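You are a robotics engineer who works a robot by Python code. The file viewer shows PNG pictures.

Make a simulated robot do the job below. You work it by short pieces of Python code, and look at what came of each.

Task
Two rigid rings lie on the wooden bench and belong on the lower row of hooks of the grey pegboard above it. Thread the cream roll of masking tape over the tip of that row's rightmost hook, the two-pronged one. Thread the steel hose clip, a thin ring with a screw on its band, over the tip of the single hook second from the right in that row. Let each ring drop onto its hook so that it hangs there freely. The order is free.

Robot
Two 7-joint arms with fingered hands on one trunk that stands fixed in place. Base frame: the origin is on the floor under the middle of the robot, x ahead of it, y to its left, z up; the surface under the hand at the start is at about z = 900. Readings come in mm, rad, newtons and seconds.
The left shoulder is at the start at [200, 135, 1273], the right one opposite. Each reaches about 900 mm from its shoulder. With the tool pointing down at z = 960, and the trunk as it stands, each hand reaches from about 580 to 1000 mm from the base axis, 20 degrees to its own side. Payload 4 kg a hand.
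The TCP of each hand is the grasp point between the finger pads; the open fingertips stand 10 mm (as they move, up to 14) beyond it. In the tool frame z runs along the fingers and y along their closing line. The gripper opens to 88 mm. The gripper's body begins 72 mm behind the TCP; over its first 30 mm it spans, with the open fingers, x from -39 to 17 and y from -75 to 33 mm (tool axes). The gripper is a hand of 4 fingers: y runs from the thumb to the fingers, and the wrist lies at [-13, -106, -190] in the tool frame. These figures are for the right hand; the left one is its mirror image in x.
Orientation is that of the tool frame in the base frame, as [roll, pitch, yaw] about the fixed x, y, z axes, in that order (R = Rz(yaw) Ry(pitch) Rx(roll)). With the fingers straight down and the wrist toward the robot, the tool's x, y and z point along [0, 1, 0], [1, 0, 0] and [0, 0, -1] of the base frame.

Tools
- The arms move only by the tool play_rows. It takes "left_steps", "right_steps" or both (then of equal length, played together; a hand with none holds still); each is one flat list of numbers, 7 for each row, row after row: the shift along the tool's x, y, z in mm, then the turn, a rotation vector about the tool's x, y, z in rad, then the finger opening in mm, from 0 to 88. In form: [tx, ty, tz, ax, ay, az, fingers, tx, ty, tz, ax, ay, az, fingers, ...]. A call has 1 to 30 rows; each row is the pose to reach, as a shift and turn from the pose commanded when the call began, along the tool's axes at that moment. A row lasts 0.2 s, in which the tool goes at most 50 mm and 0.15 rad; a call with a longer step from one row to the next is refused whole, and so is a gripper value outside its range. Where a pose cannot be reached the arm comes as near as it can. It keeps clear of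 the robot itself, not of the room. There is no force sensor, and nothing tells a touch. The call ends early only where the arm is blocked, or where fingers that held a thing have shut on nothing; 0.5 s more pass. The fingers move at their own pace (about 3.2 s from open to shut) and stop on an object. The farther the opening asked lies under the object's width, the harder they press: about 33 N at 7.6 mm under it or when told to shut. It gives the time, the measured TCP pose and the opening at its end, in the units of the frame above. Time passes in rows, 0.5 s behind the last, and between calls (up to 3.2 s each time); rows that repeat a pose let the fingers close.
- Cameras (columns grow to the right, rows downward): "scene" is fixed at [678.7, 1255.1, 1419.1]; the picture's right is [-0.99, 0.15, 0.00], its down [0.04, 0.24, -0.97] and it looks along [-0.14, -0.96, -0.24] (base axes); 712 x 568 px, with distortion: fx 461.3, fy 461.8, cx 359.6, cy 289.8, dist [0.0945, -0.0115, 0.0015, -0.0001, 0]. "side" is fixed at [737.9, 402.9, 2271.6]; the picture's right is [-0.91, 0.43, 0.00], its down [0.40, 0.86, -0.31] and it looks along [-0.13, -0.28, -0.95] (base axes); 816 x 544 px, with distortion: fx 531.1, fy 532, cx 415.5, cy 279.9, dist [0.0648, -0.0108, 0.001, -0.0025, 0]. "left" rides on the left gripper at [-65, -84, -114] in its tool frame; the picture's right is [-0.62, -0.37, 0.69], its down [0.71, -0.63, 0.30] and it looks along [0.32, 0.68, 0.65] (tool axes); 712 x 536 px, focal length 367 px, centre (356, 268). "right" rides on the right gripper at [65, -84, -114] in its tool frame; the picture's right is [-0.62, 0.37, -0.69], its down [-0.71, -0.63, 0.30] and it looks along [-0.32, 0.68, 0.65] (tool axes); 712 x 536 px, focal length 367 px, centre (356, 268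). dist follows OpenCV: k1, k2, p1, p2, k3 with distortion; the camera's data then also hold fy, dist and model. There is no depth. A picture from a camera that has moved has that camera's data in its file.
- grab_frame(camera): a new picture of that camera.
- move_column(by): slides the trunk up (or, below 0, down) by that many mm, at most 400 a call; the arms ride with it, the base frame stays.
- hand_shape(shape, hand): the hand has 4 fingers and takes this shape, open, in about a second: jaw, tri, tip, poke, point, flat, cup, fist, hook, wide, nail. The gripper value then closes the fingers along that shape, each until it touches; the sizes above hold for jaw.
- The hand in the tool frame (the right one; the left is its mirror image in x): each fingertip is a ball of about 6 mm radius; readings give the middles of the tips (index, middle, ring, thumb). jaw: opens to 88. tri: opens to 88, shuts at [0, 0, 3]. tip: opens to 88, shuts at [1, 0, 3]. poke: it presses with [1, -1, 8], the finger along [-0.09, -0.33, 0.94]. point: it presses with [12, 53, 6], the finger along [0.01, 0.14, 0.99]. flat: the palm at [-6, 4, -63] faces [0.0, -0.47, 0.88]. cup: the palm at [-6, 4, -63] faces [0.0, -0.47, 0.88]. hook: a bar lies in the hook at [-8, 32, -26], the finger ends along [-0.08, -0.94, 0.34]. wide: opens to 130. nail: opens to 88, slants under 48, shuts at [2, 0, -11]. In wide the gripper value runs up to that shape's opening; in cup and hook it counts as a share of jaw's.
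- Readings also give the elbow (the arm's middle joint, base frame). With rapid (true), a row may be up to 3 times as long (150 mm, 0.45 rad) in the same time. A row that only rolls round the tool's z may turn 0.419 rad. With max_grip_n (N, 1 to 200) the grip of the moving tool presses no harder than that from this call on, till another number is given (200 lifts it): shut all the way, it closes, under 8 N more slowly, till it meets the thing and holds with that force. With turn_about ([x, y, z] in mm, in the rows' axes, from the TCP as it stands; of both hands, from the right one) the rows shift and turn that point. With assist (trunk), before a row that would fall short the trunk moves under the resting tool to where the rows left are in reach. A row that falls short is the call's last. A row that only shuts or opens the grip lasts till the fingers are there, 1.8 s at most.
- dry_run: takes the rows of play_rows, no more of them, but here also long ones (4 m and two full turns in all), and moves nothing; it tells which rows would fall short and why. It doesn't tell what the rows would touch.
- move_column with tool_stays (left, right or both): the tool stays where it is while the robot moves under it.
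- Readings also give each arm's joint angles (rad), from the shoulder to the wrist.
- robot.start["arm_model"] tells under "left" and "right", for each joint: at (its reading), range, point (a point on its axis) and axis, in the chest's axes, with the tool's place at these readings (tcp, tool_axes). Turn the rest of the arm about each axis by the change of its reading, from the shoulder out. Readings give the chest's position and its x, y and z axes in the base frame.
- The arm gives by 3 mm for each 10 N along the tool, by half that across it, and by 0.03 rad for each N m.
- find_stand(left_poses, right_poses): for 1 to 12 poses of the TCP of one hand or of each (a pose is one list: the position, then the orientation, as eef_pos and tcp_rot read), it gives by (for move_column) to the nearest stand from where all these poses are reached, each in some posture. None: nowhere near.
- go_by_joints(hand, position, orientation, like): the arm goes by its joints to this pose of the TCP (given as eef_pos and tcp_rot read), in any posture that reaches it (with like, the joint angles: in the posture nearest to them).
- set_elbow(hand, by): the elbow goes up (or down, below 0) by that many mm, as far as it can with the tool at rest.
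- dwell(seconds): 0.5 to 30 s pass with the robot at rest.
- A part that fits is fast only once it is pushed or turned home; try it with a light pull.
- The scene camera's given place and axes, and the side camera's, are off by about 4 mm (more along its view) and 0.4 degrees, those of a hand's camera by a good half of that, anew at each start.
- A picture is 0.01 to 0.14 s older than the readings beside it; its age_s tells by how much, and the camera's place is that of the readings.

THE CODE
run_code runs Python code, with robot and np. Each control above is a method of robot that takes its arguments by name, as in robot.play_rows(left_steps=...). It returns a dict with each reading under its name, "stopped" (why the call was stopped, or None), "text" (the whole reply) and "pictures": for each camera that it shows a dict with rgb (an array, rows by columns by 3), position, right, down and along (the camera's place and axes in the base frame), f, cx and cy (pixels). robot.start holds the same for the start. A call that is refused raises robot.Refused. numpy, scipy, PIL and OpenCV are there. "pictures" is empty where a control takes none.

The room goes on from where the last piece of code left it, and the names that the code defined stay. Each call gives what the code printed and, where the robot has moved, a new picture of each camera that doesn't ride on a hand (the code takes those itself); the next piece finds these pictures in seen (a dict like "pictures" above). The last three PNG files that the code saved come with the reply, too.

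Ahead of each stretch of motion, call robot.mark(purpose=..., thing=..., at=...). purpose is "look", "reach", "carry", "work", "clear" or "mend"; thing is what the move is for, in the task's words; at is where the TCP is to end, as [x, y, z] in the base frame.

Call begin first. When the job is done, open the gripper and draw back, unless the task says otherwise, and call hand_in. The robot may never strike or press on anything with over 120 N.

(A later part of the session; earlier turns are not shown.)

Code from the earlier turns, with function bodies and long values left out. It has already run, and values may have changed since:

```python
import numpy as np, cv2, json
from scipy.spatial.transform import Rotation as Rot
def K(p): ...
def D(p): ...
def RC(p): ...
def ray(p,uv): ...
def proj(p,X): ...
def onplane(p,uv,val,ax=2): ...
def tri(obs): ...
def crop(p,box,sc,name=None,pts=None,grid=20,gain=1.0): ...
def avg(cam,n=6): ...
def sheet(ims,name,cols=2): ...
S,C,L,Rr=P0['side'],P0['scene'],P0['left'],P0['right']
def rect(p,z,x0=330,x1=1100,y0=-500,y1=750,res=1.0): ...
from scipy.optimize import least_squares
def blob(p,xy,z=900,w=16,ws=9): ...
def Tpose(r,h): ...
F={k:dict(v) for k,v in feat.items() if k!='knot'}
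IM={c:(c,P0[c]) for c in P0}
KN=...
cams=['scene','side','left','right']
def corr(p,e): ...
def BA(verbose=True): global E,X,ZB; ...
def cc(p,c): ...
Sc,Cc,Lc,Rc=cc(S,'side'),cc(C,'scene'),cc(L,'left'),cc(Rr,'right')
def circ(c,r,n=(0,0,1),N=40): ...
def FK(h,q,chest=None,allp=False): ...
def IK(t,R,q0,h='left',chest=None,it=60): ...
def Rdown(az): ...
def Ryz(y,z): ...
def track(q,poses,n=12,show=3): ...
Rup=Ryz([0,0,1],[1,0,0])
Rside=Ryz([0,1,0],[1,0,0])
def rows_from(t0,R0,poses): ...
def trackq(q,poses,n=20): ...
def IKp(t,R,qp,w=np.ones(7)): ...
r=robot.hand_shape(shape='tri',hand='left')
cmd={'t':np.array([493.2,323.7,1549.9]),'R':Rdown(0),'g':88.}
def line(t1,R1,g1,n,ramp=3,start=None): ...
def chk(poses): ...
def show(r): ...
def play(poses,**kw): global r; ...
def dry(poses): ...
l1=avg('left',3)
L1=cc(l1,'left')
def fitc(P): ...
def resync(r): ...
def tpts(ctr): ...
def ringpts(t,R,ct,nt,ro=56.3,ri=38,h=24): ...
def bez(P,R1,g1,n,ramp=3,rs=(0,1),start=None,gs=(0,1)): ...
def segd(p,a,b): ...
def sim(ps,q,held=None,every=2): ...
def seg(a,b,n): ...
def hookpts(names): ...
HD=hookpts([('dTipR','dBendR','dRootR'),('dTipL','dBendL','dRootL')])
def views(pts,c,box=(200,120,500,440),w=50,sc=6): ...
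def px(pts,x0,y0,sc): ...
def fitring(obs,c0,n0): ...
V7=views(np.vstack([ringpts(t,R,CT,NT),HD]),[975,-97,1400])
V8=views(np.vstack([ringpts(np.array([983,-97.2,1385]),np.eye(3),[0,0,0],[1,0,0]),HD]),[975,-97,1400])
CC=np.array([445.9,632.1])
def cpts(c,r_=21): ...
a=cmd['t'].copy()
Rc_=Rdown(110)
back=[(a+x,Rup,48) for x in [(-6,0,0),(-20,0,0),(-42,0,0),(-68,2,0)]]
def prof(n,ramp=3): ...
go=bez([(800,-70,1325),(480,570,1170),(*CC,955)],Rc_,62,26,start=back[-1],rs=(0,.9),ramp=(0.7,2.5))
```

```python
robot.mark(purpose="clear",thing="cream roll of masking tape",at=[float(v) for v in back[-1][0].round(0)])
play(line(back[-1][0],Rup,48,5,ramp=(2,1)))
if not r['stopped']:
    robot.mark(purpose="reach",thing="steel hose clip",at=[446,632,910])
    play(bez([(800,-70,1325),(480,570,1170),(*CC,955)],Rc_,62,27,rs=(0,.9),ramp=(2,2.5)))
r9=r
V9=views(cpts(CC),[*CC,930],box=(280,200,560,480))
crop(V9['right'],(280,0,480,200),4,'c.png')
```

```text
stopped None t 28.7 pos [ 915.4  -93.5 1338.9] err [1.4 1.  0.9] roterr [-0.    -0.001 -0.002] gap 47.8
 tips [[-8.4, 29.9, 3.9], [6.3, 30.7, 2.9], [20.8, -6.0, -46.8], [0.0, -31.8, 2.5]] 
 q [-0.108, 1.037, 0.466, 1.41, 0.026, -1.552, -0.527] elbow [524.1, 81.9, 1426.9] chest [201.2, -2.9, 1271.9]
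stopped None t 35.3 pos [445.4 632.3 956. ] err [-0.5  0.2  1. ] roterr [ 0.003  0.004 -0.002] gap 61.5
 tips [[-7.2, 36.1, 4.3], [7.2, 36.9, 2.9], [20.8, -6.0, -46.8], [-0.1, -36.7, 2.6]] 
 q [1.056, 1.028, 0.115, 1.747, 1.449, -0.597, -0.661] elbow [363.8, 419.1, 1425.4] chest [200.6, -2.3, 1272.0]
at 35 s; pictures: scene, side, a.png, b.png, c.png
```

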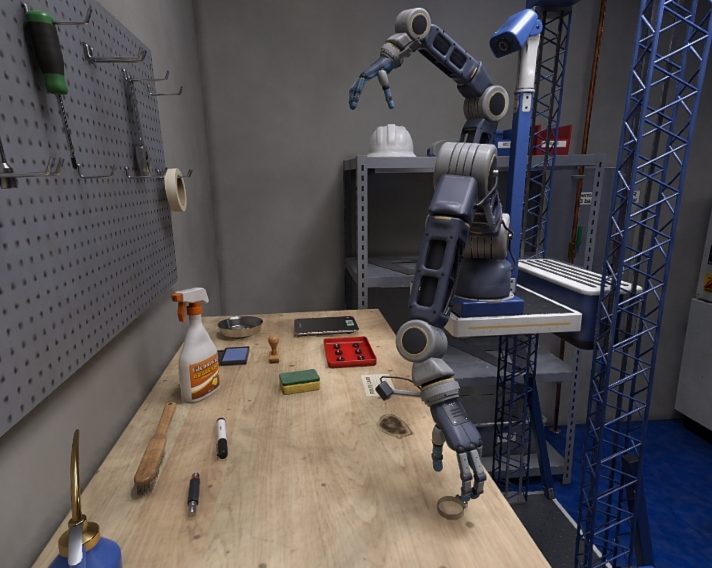

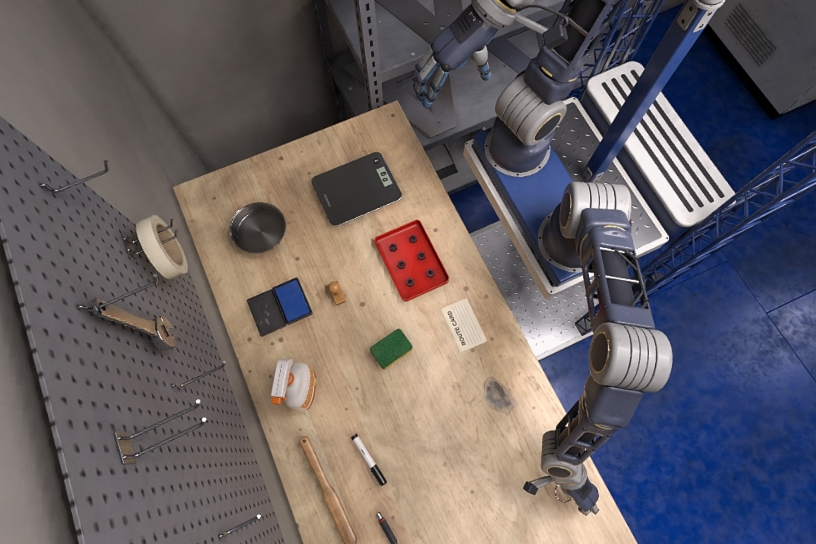

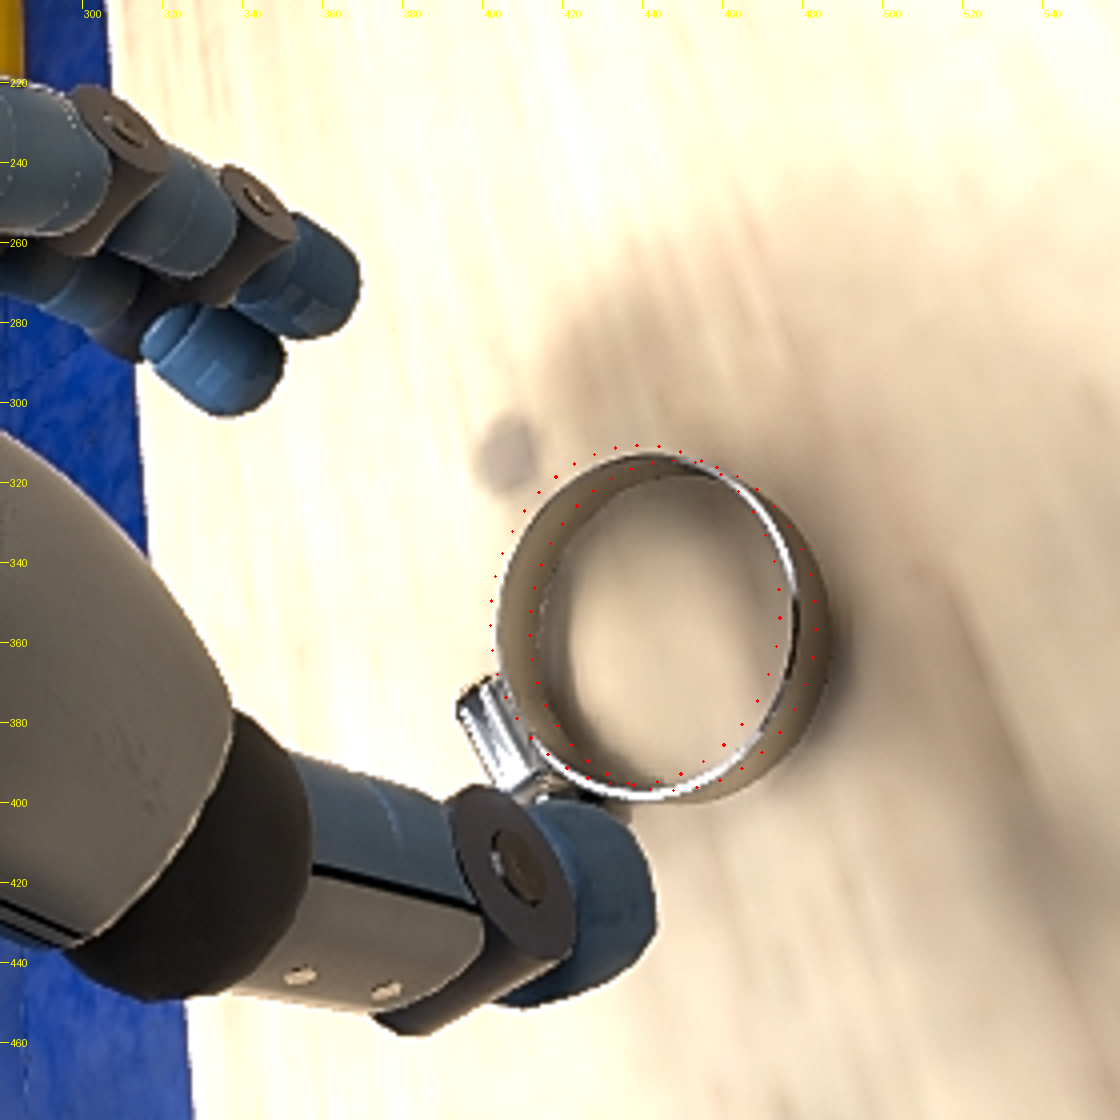

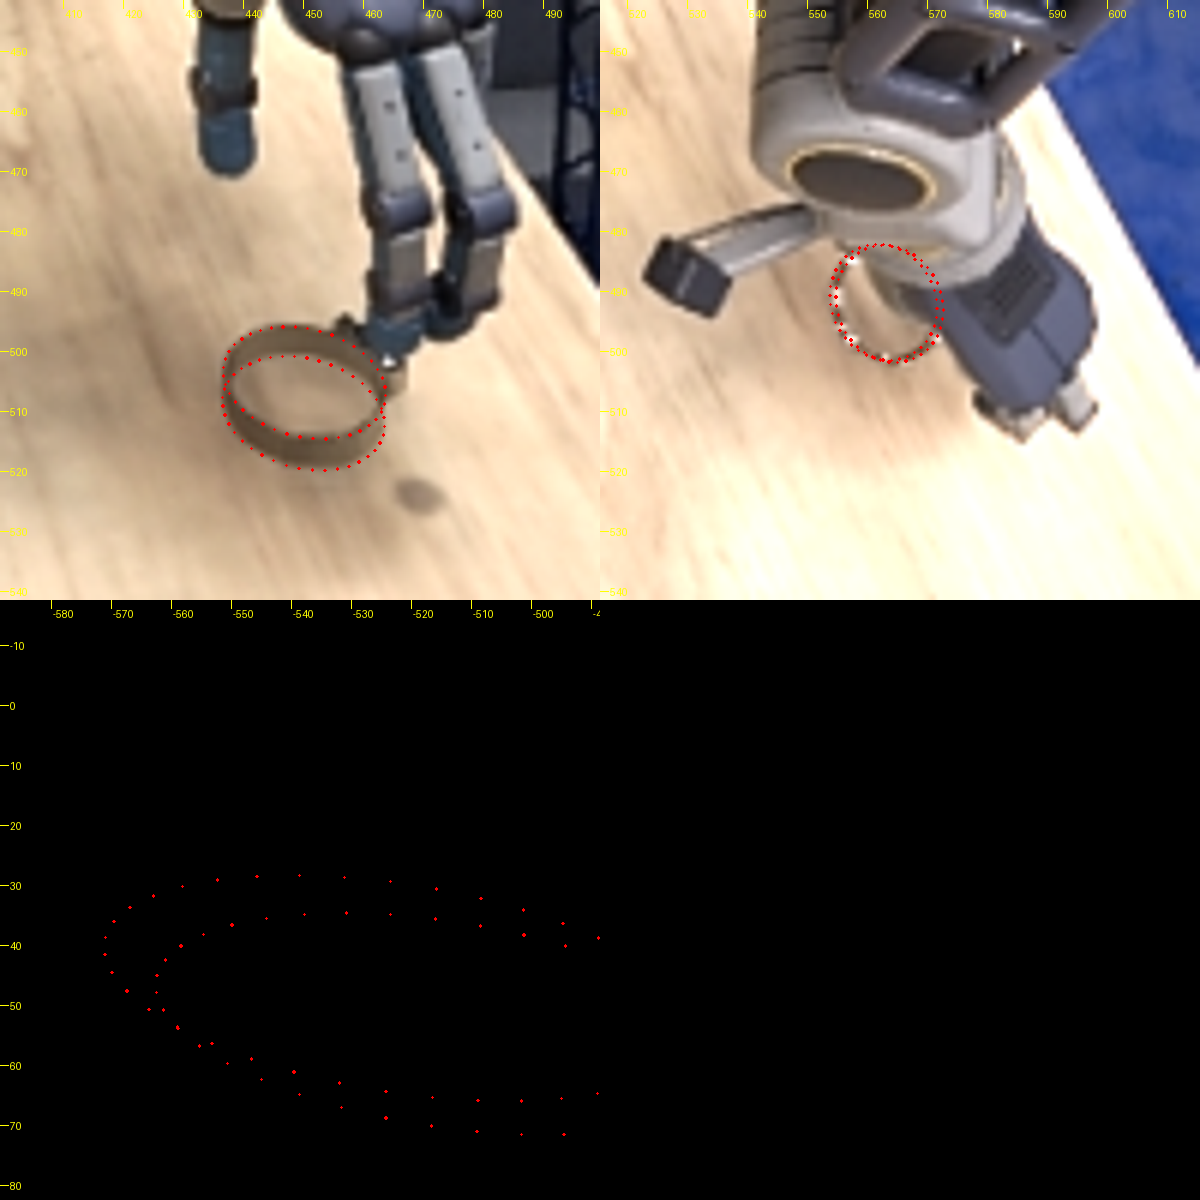

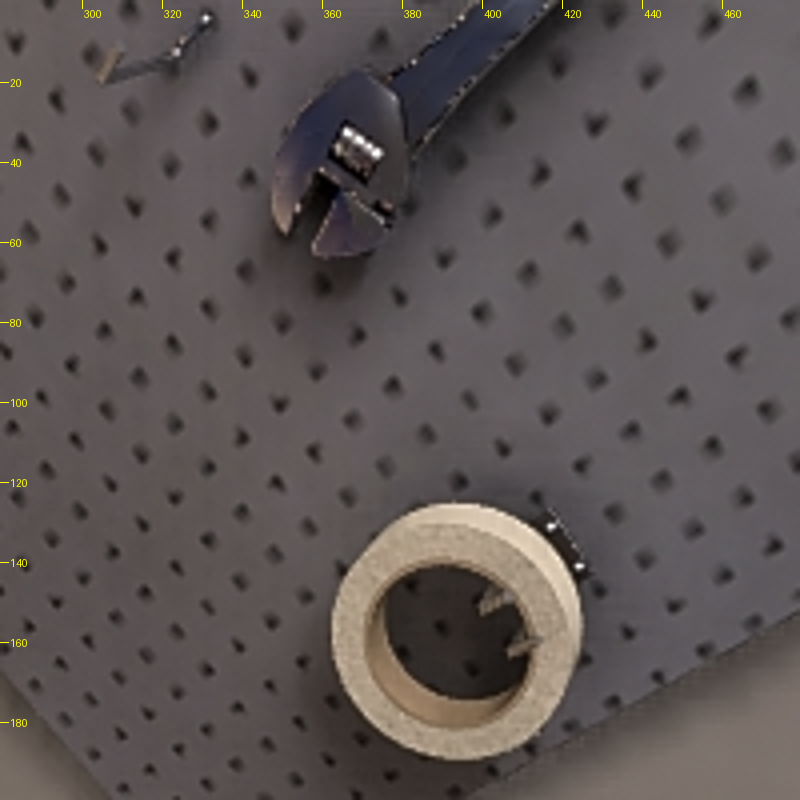

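```python
L9=cc(V9['left'],'left')
rim=px([(648,453),(795,610),(499,630),(640,797),(550,493),(745,490),(760,722),(545,755)],280,200,4)
fc=fitc(np.array([onplane(L9,uv,908.6) for uv in rim]));print(fc)
uvc=proj(L9,[*fc[0][:2],908.6])[0]
print('clip',tri([(L9,uvc),(Sc,(564,492)),(Cc,(450,504.9))]))
print('knot',tri([(L9,(407,313.4)),(Sc,F['k6']['side']),(Cc,F['k6']['scene'])]))
IM.update({'l9':('left',V9['left']),'l1':('left',l1),'l7':('left',V7['left']),'l8':('left',V8['left'])})
F['clip']['l9']=tuple(uvc);F['k6']['l9']=(407,313.4);F['tape']['l1']=tuple(proj(L1,[717.1,412.4,923.5])[0])
for k,p7,p8 in [('dTipR',(324,120),(258,151)),('dTipL',(229,260),(171,284)),('dBendR',(412,220),(335,250))]:
    F[k]['l7']=px([p7],200,120,4)[0];F[k]['l8']=px([p8],200,120,4)[0]
E0=dict(E);X00=dict(X)
def BA2():
    global E,X,ZB,PE
    names=list(F);X0=np.array([X00[k] for k in names]);hi=[i for i in IM if IM[i][0] in('left','right')];nX=X0.size
    def res(v,det=False):
        e={c:v[6*i:6*i+6] for i,c in enumerate(cams)};zb=v[24];Xs=v[25:25+nX].reshape(-1,3);pe=dict(zip(hi,v[25+nX:].reshape(-1,6)))
        Q={i:corr(p,e[c]+pe.get(i,0)) for i,(c,p) in IM.items()};r=[];dd={}
        for k,x in zip(names,Xs):
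            for i,uv in F[k].items():
                d=proj(Q[i],x)[0]-uv;r+=list(d/0.5);dd.setdefault(k,{})[i]=np.round(d,1).tolist()
            if k[0]=='k': r.append((x[2]-zb)/0.3)
        for i,x,uv in KN: r+=list((proj(Q[i],x)[0]-uv)/1.2)
        for c in cams:
            f=1 if c in('scene','side') else .55
            r+=list(e[c][:3]/(np.array([3,3,5])*f))+list(e[c][3:]/(0.006*f))
        for i in hi: r+=list(pe[i][:3]/.6)+list(pe[i][3:]/.002)
        return (dd,pe) if det else np.array(r)
    v0=np.r_[np.concatenate([E0[c] for c in cams]),900,X0.ravel(),np.zeros(6*len(hi))]
    o=least_squares(res,v0,x_scale='jac');v=o.x
    E={c:v[6*i:6*i+6] for i,c in enumerate(cams)};ZB=v[24];X=dict(zip(names,v[25:25+nX].reshape(-1,3)))
    sd=np.sqrt(np.diag(np.linalg.inv(o.jac.T@o.jac)));dd,PE=res(v,True)
    for c in cams: print(c,E[c][:3],np.degrees(E[c][3:]))
    print('zb',ZB,sd[24],'cost',o.cost)
    for j,k in enumerate(names):
        if k in('dTipR','sTip','sBend','sRoot','clip','tape','k6'): print(k,X[k].round(1),sd[25+3*j:28+3*j].round(1),dd[k])
    print(PE)
BA2()
Sc,Cc=cc(S,'side'),cc(C,'scene')
t,R=Tpose(r,'left');tp_=t+np.array(r['left_fingertips'])[[0,1,3]]@R.T
L9=cc(V9['left'],'left')
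balls=np.vstack([circ(c,6,c-L9['position'],16) for c in tp_]);balls2=np.vstack([circ(c,6,c-Cc['position'],16) for c in tp_])
crop(V9['left'],(280,200,560,480),4,'a.png',pts=proj(L9,np.vstack([balls,circ(X['clip'],21.3),circ((*X['clip'][:2],ZB),21.3)])))
crop(V9['scene'],(420,440,500,530),11,'b.png',pts=proj(Cc,balls2))
```

```text
(array([447. , 630.7,  21.2]), array([-0.3,  0.2, -0.2,  0.1,  0.3,  0.2, -0.4,  0.1]))
clip (array([445.838, 631.55 , 908.02 ]), [array([-1.7, -0.7]), array([-0.4, -0.2]), array([0.1, 0.2])])
knot (array([427.081, 664.33 , 898.561]), [array([-1.6, -0.4]), array([-0.3, -0.2]), array([-0.1,  0.4])])
scene [ 0.471 -0.807  0.521] [-0.168  0.51  -0.266]
side [ 2.501 -1.662 -0.096] [-0.064 -0.237  0.176]
left [-0.142  0.782  0.825] [ 0.001 -0.08   0.053]
right [ 1.676  1.405 -2.675] [ 0.15  -0.115 -0.157]
zb 899.2906977999128 2.1739776830084874 cost 23.628096507550232
dTipR [ 943.9 -109.8 1438.3] [0.9 1.  1.5] {'side': [-0.3, -0.0], 'right': [0.0, 0.3], 'scene': [0.4, -0.3], 'l7': [0.1, -0.2], 'l8': [-0.2, 0.4]}
sTip [ 942.9  155.3 1438.8] [1.  1.  1.3] {'side': [-0.1, -0.0], 'right': [0.1, 0.2], 'scene': [0.1, -0.4], 'left': [-0.1, 0.3]}
sBend [ 952.7  155.7 1420.4] [1.  1.  1.4] {'side': [-0.2, -0.2], 'right': [-0.1, -0.2], 'scene': [0.2, 0.3], 'left': [-0.0, 0.0]}
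sRoot [1018.7  156.  1419.3] [1.1 1.1 1.4] {'side': [-0.4, -0.0], 'right': [-0.2, -0.4], 'scene': [0.1, -0.2], 'left': [0.6, 0.1]}
tape [716.8 412.2 923.6] [1. 1. 2.] {'side': [0.2, -0.1], 'scene': [0.2, 0.0], 'left': [-0.6, -0.2], 'l1': [0.1, 0.1]}
clip [446.6 631.2 908.6] [1.3 0.9 2.4] {'side': [-0.2, -0.1], 'scene': [0.2, -0.1], 'l9': [0.0, -0.0]}
k6 [428.  664.  899.3] [1.3 1.  2.2] {'scene': [-0.0, -0.0], 'side': [-0.2, -0.1], 'l9': [-0.1, -0.0]}
{'left': array([ 0.033, -0.031,  0.043, -0.   , -0.001, -0.   ]), 'right': array([ 0.222,  0.186, -0.127,  0.001, -0.001, -0.001]), 'l9': array([-0.093, -0.225,  0.045, -0.001,  0.   ,  0.   ]), 'l1': array([ 0.233,  0.136, -0.044,  0.   , -0.001, -0.   ]), 'l7': array([-0.048,  0.036,  0.008,  0.   ,  0.   , -0.   ]), 'l8': array([-0.144,  0.186, -0.013,  0.   ,  0.   ,  0.   ])}
at 35 s; pictures: a.png, b.png
```

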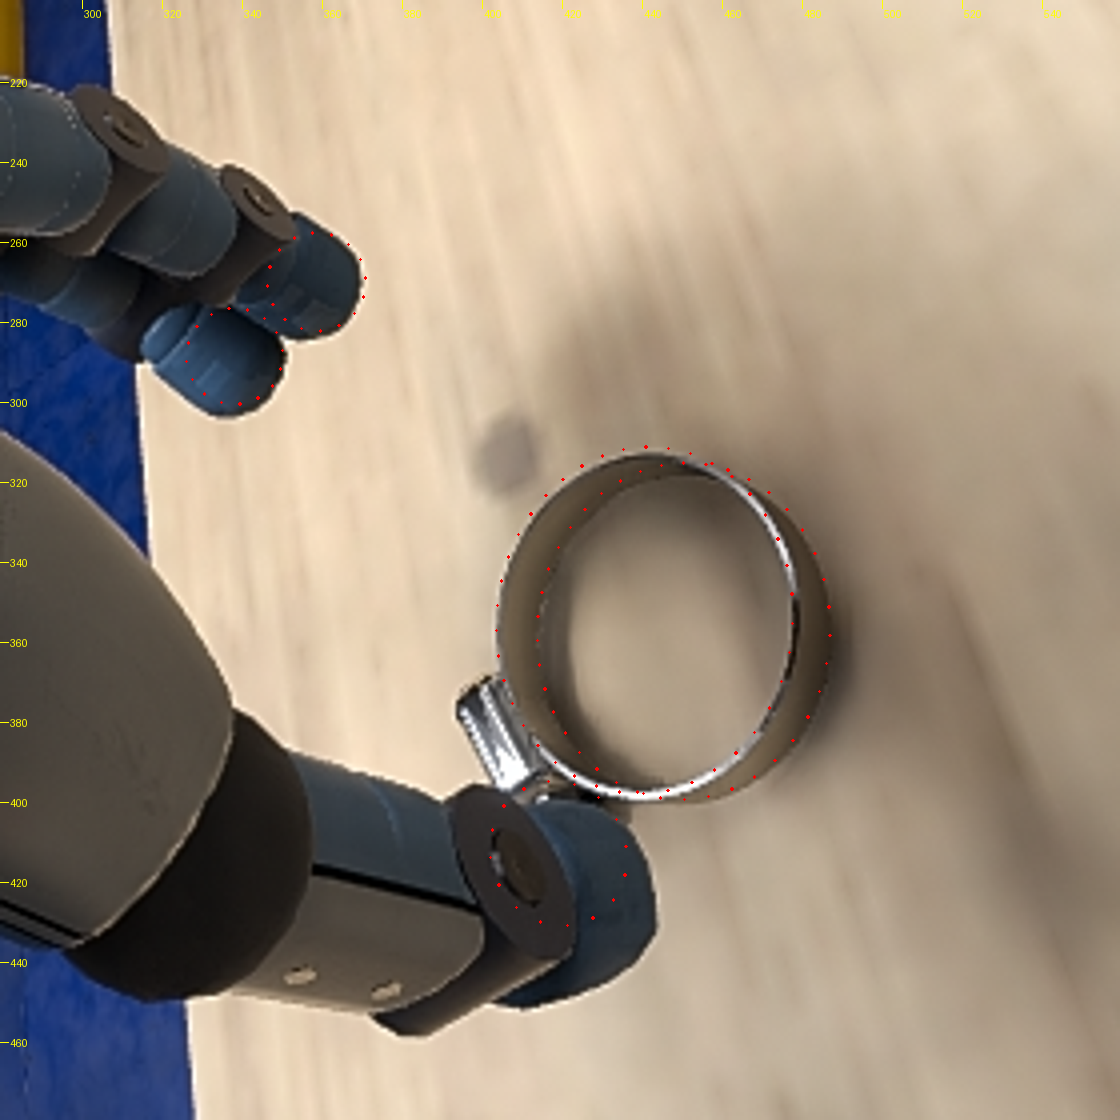

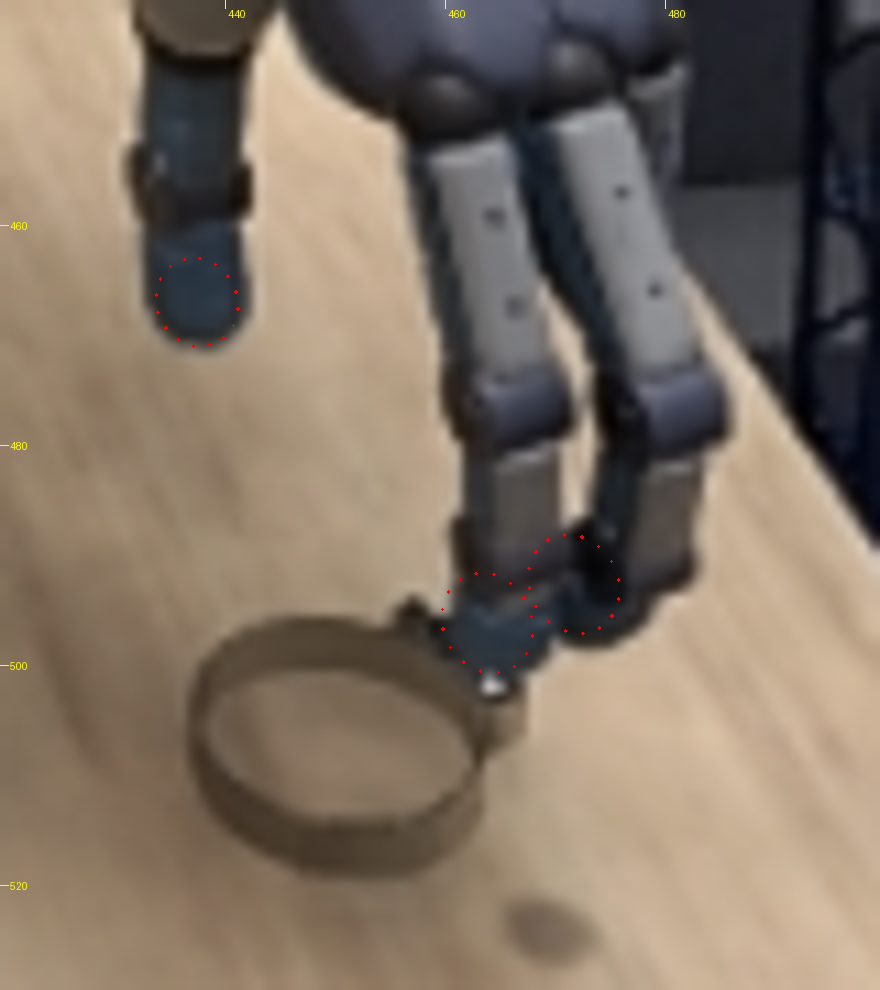

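```python
CC=X['clip'][:2].copy()
Rg2=Rc_@Rot.from_rotvec([-0.02,0,0]).as_matrix()
tg=np.array([CC[0]+0.2,CC[1]-0.5,909.0])
robot.mark(purpose="reach",thing="steel hose clip",at=[float(v) for v in tg.round(0)])
play(line(tg,Rg2,56,7,ramp=(1,4)))
t,R=Tpose(r,'left');tp_=t+np.array(r['left_fingertips'])[[0,1,3]]@R.T;print(tp_)
def cv(pts,box=(280,220,480,440)):
    V={k:avg(k,3) for k in ['left','scene']}
    crop(V['left'],box,5,'a.png',pts=proj(cc(V['left'],'left'),pts))
    u=proj(Cc,pts.mean(0))[0];crop(V['scene'],(u[0]-40,u[1]-50,u[0]+40,u[1]+35),11,'b.png',pts=proj(Cc,pts));return V
V10=cv(cpts(CC,21.3))
```

```text
stopped None t 36.9 pos [447.  629.6 910.6] err [ 0.2 -1.1  1.6] roterr [-0.004  0.006  0.001] gap 56.4
 tips [[-6.7, 34.1, 4.4], [6.5, 33.7, 2.2], [20.9, -6.1, -46.4], [0.0, -35.4, 1.6]] 
 q [1.044, 1.141, 0.108, 1.693, 1.353, -0.62, -0.552] elbow [377.2, 430.1, 1388.0] chest [200.6, -2.5, 1273.0]
[[441.564 663.994 906.788]
 [429.328 659.064 909.072]
 [459.098 596.37  908.342]]
at 37 s; pictures: scene, side, a.png, b.png
```

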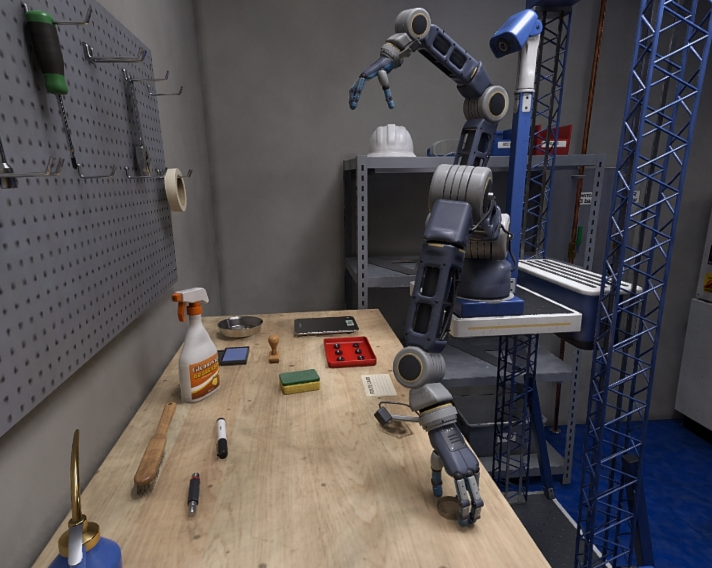

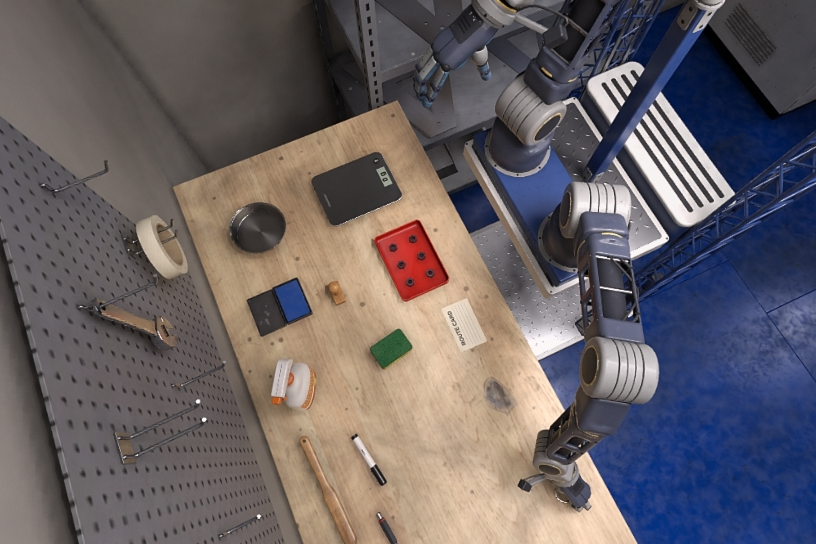

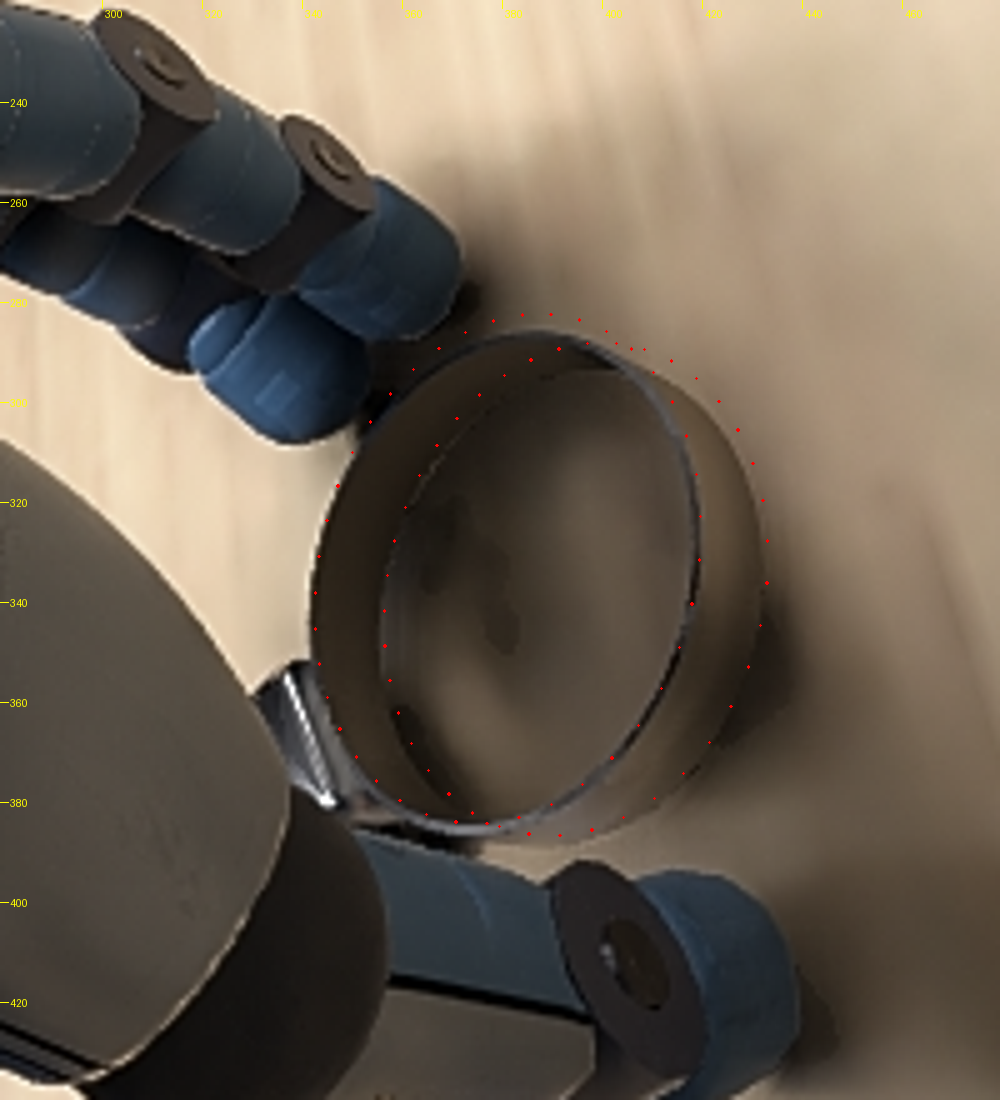

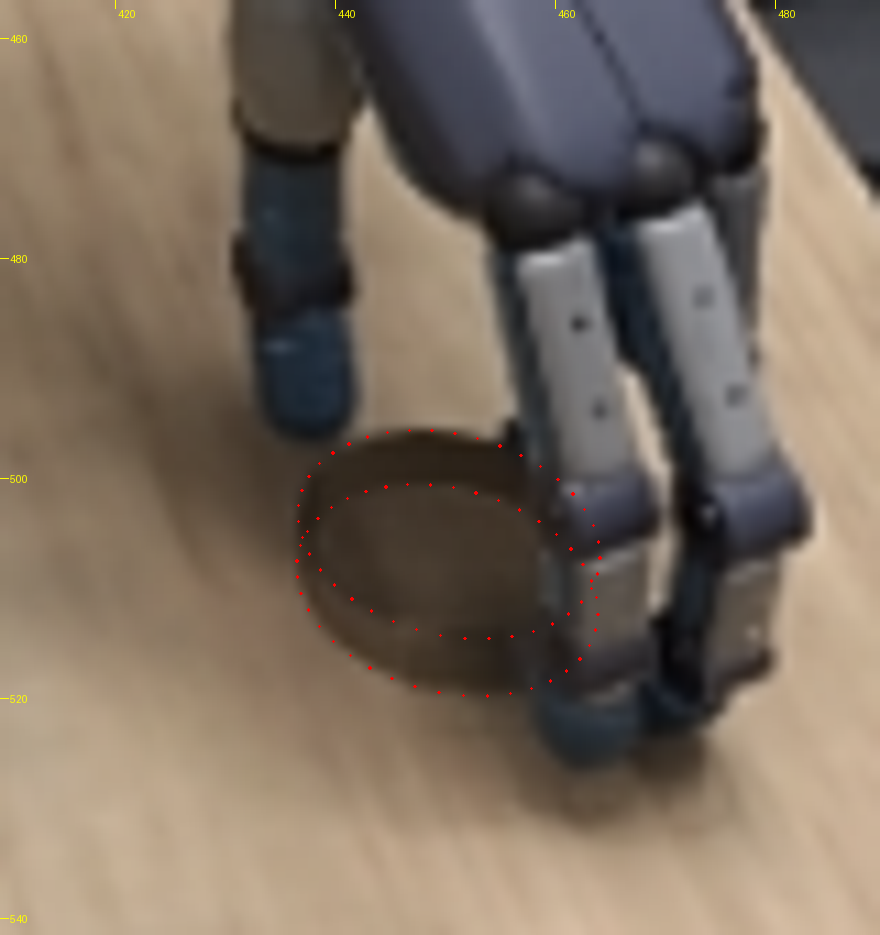

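```python
tg=cmd['t']+[-0.4,0.2,-2.0]
play([(tg,Rg2,56),(tg,Rg2,0)],max_grip_n=10)
t,R=Tpose(r,'left');tp_=t+np.array(r['left_fingertips'])[[0,1,3]]@R.T;print(tp_)
V11=cv(cpts(CC,21.3));r11=r
```

```text
stopped None t 39.3 pos [446.7 631.4 910.5] err [0.3 0.5 3.5] roterr [-0.    -0.003 -0.   ] gap 30.4
 tips [[-8.2, 13.4, 3.9], [8.7, 12.9, 2.7], [20.8, -6.2, -49.9], [0.6, -34.6, 1.8]] 
 q [1.045, 1.14, 0.106, 1.696, 1.335, -0.616, -0.534] elbow [375.7, 432.5, 1388.6] chest [200.5, -2.5, 1272.9]
[[449.816 646.865 906.874]
 [434.108 640.6   908.014]
 [457.948 598.716 908.055]]
at 39 s; pictures: scene, side, a.png, b.png
```

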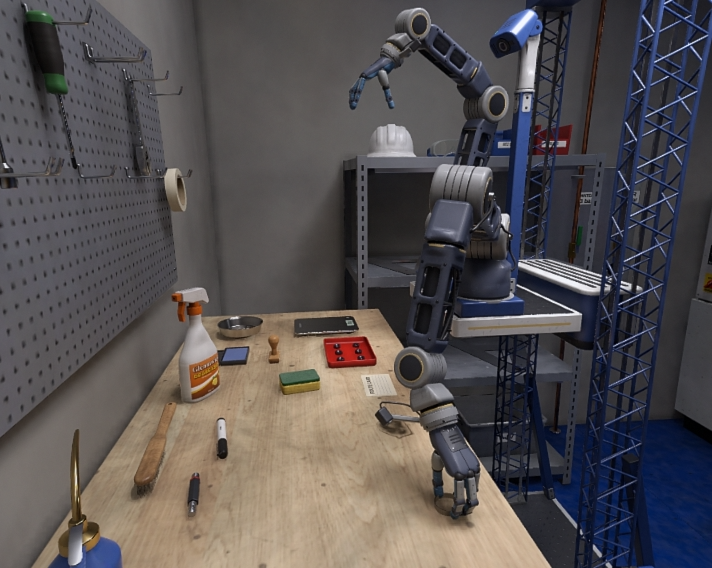

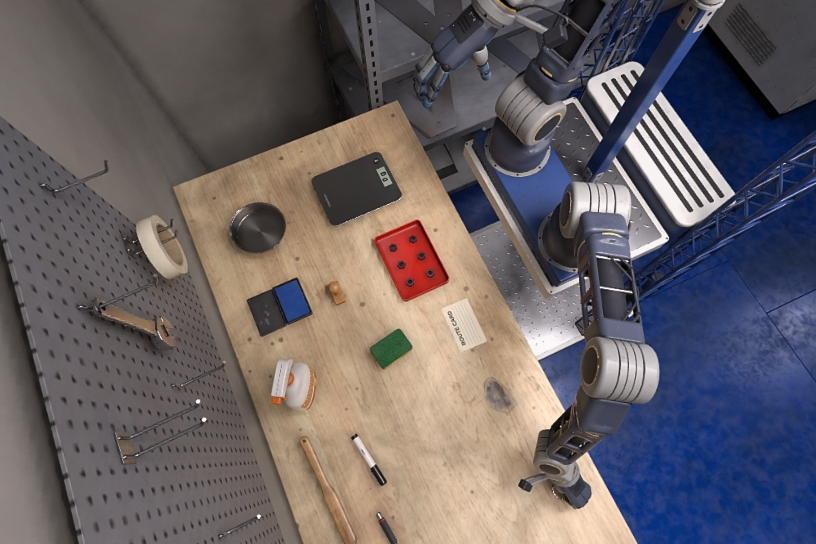

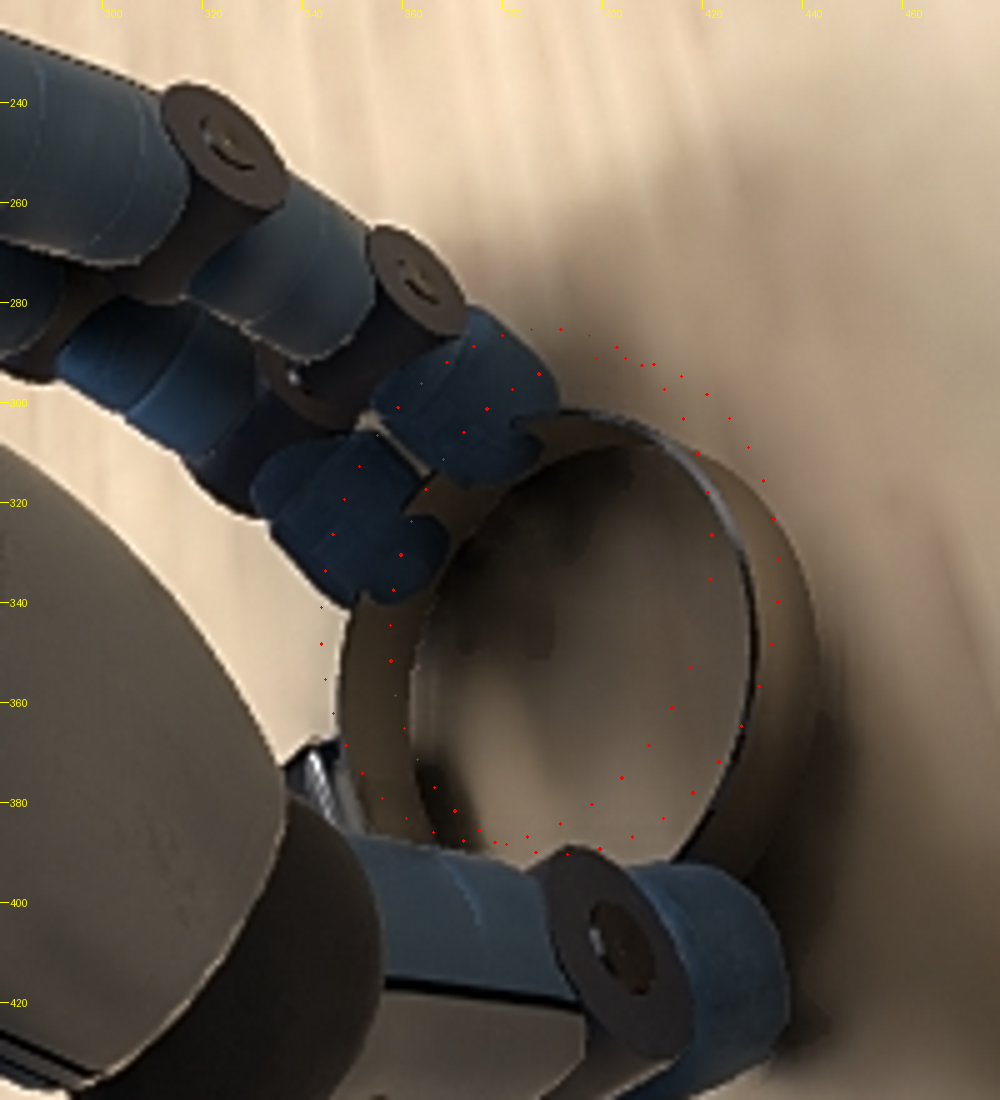

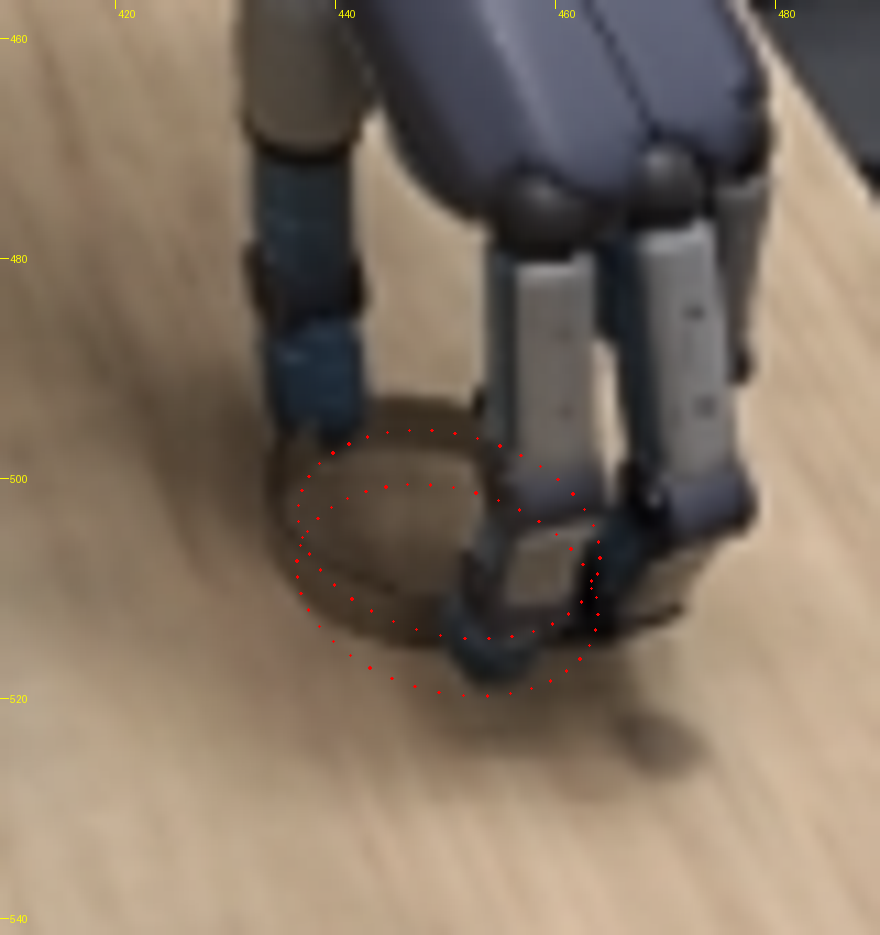

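```python
robot.mark(purpose="carry",thing="steel hose clip",at=[975,158,1404])
a=cmd['t'].copy()
play([(a+x,Rg2,0) for x in [(0,0,4),(0,0,10),(0,0,18),(1,-1,28),(2,-3,38),(3,-4,44)]])
t,R=Tpose(r,'left');r12=r
KT=np.array([0,-5,6.]);KN_=np.array([0,0,1.])
def clp(t,R):
    c=t+R@KT;n=R@KN_;return np.vstack([circ(c-4.5*n,21.2,n),circ(c+4.5*n,21.2,n)])
V12=cv(clp(t,R))
```

```text
stopped None t 40.9 pos [448.2 626.1 952.8] err [-1.2 -0.8  1.8] roterr [ 0.003  0.002 -0.002] gap 30.8
 tips [[-7.8, 15.7, 2.7], [6.7, 13.8, 2.6], [21.4, -4.2, -55.1], [-0.6, -33.0, 2.0]] 
 q [1.035, 1.033, 0.11, 1.763, 1.41, -0.616, -0.6] elbow [368.8, 414.9, 1426.7] chest [200.6, -2.4, 1272.9]
at 41 s; pictures: scene, side, a.png, b.png
```

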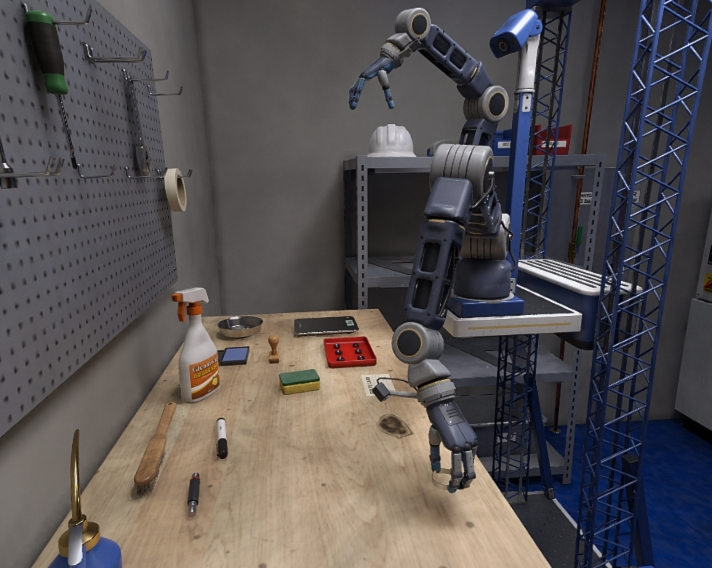

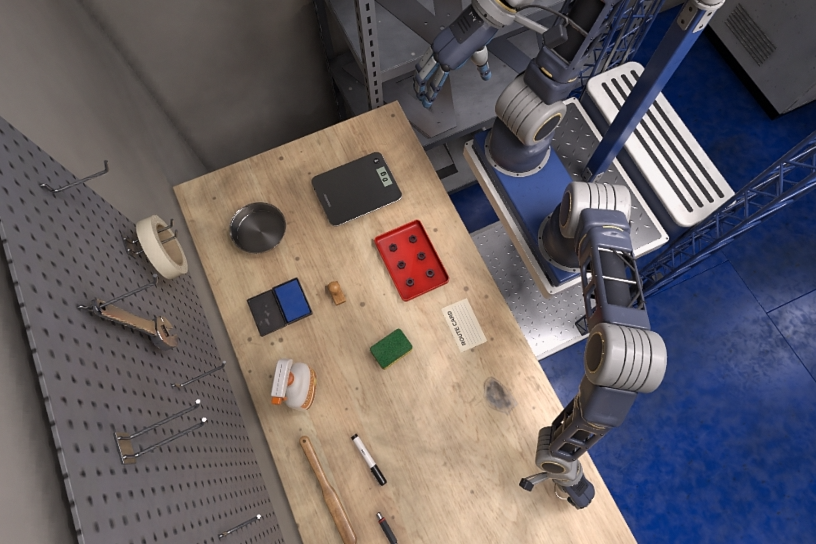

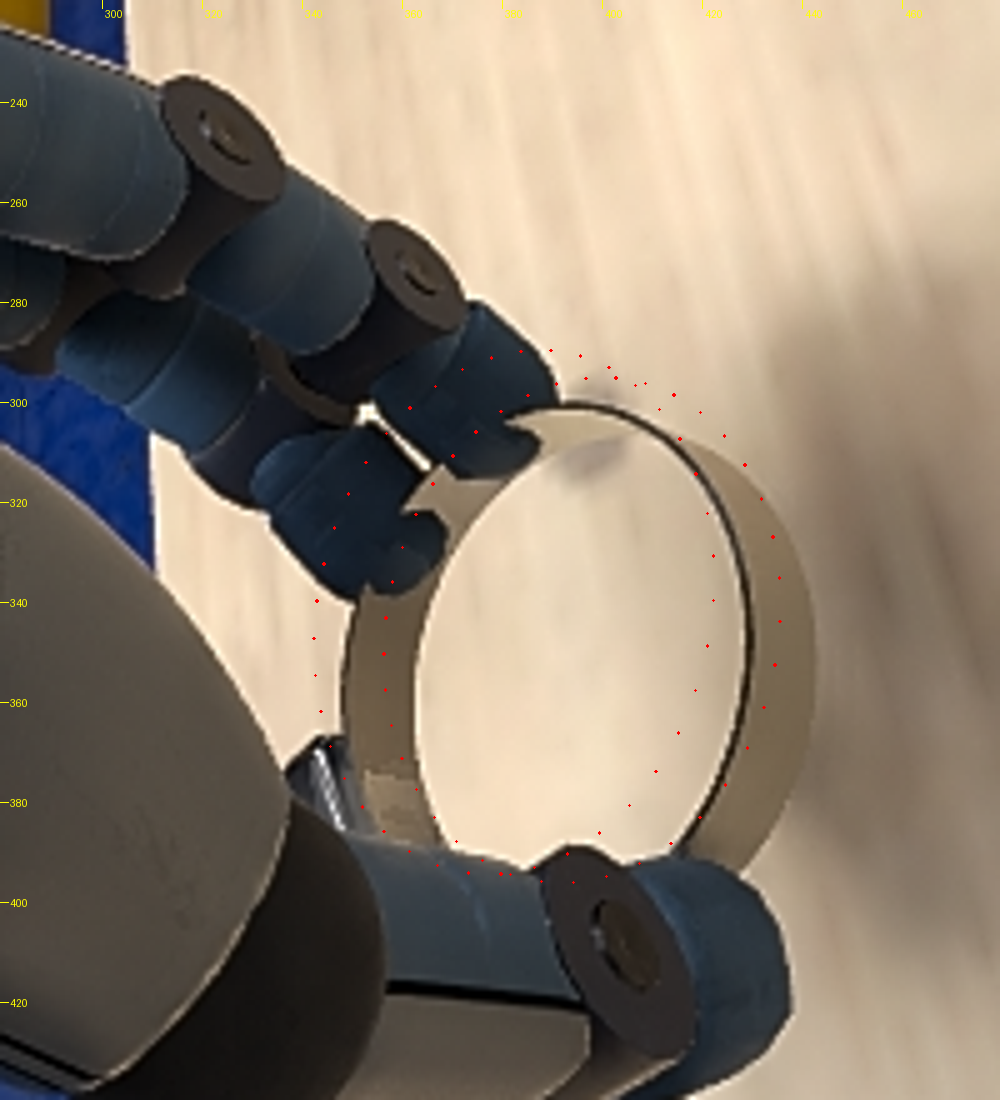

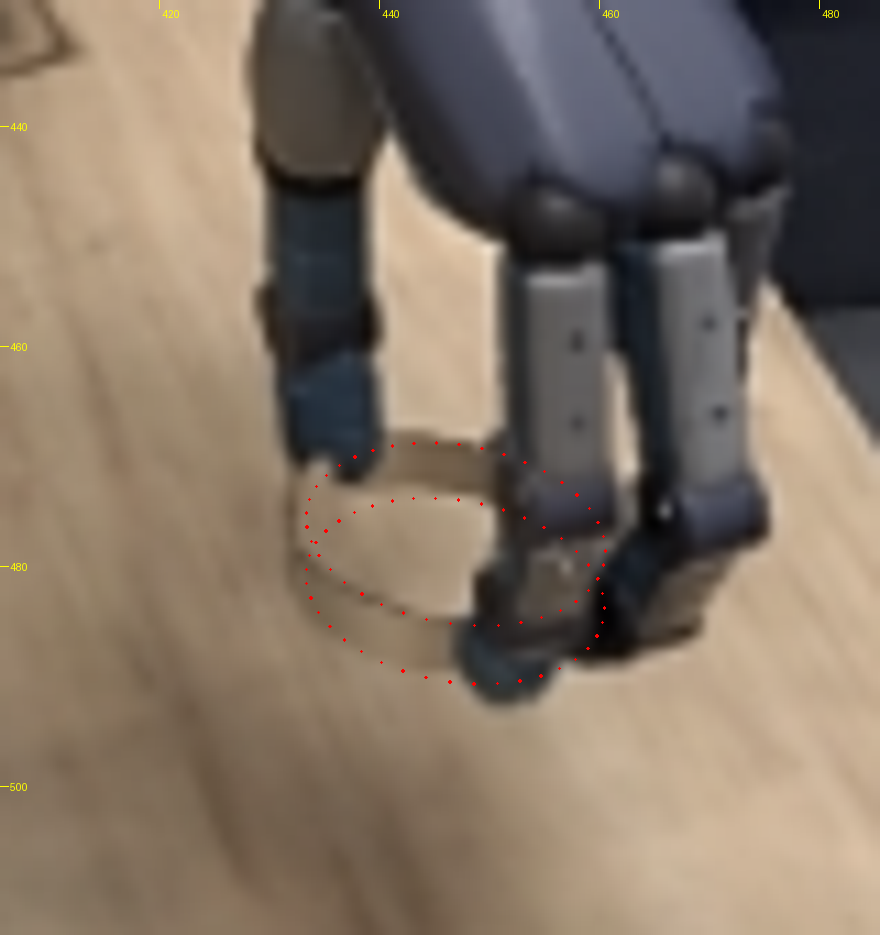

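```python
Lq=cc(V12['left'],'left')
obs=[(Lq,px([(580,402),(700,473),(750,640),(715,795),(682,848),(342,690),(352,612),(360,810)],280,220,5),21.2,-4.5),
(Lq,px([(815,655),(765,498),(780,815)],280,220,5),21.5,4.5),(Lq,px([(415,710),(450,555),(540,455),(440,840)],280,220,5),20.8,4.5)]
c,n,f=fitring(obs,t+R@KT,R[:,2]);KT=R.T@(c-t);KN_=R.T@n;print(KT,KN_,f)
goal=np.array([910,155.4,1429.5])-Rside@KT
ps=bez([(470,600,1150),(760,190,1428),goal],Rside,0,28,rs=(0.03,.93),ramp=3)
sim(ps,r['left_joint angles'],every=3);dry(ps)
V12=cv(clp(t,R))
```

```text
[ 1.213 -9.426  8.115] [ 0.003 -0.007  1.   ] [ 0.1  0.1  0.1  0.1  0.1 -0.2 -0.2  0.1 -0.3 -0.1 -0.2 -0.3  0.   0.3
  0.5]
0 [450. 626. 958.] [ 1.03  1.02  0.11  1.77  1.44 -0.62 -0.63] 0.0 elb [ 370.  411. 1430.] bottle axis 560.0 rhand 415.0
3 [ 470.  599. 1031.] [ 1.04  0.81  0.16  1.94  1.38 -0.56 -0.52] 0.0 elb [ 348.  378. 1495.] bottle axis 535.0 rhand 393.0
6 [ 508.  548. 1109.] [ 1.06  0.58  0.26  2.12  1.24 -0.51 -0.26] 0.0 elb [ 319.  326. 1554.] bottle axis 495.0 rhand 359.0
9 [ 554.  488. 1177.] [ 1.05  0.39  0.4   2.24  1.13 -0.5   0.01] 0.0 elb [ 296.  275. 1591.] bottle axis 454.0 rhand 325.0
12 [ 605.  425. 1238.] [ 1.01  0.27  0.53  2.3   1.07 -0.54  0.26] 0.0 elb [ 282.  230. 1611.] bottle axis 386.0 rhand 295.0
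15 [ 660.  361. 1293.] [ 0.92  0.21  0.65  2.28  1.05 -0.65  0.46] 0.0 elb [ 280.  203. 1618.] bottle axis 328.0 rhand 266.0
18 [ 719.  297. 1344.] [ 0.78  0.25  0.74  2.2   1.05 -0.85  0.58] 0.0 elb [ 300.  199. 1613.] bottle axis 287.0 rhand 242.0
21 [ 785.  235. 1389.] [ 0.61  0.39  0.78  2.02  0.98 -1.08  0.64] 0.0 elb [ 347.  206. 1594.] bottle axis 269.0 rhand 223.0
24 [ 862.  180. 1424.] [ 0.42  0.6   0.77  1.74  0.87 -1.23  0.6 ] 0.0 elb [ 414.  202. 1555.] bottle axis 272.0 rhand 212.0
27 [ 902.  165. 1431.] [ 0.34  0.69  0.75  1.55  0.88 -1.22  0.5 ] 0.0 elb [ 443.  194. 1532.] bottle axis 274.0 rhand 214.0
(np.float64(33.73666292546595), 0.0716552727629867, 28) every row is in reach
left fingertips at the last pose, as now bent (base frame): [[905.0, 180.0, 1439.0], [905.0, 179.0, 1424.0], [847.0, 161.0, 1410.0], [904.0, 132.0, 1431.0]]
at 41 s; pictures: scene, side, a.png, b.png
```

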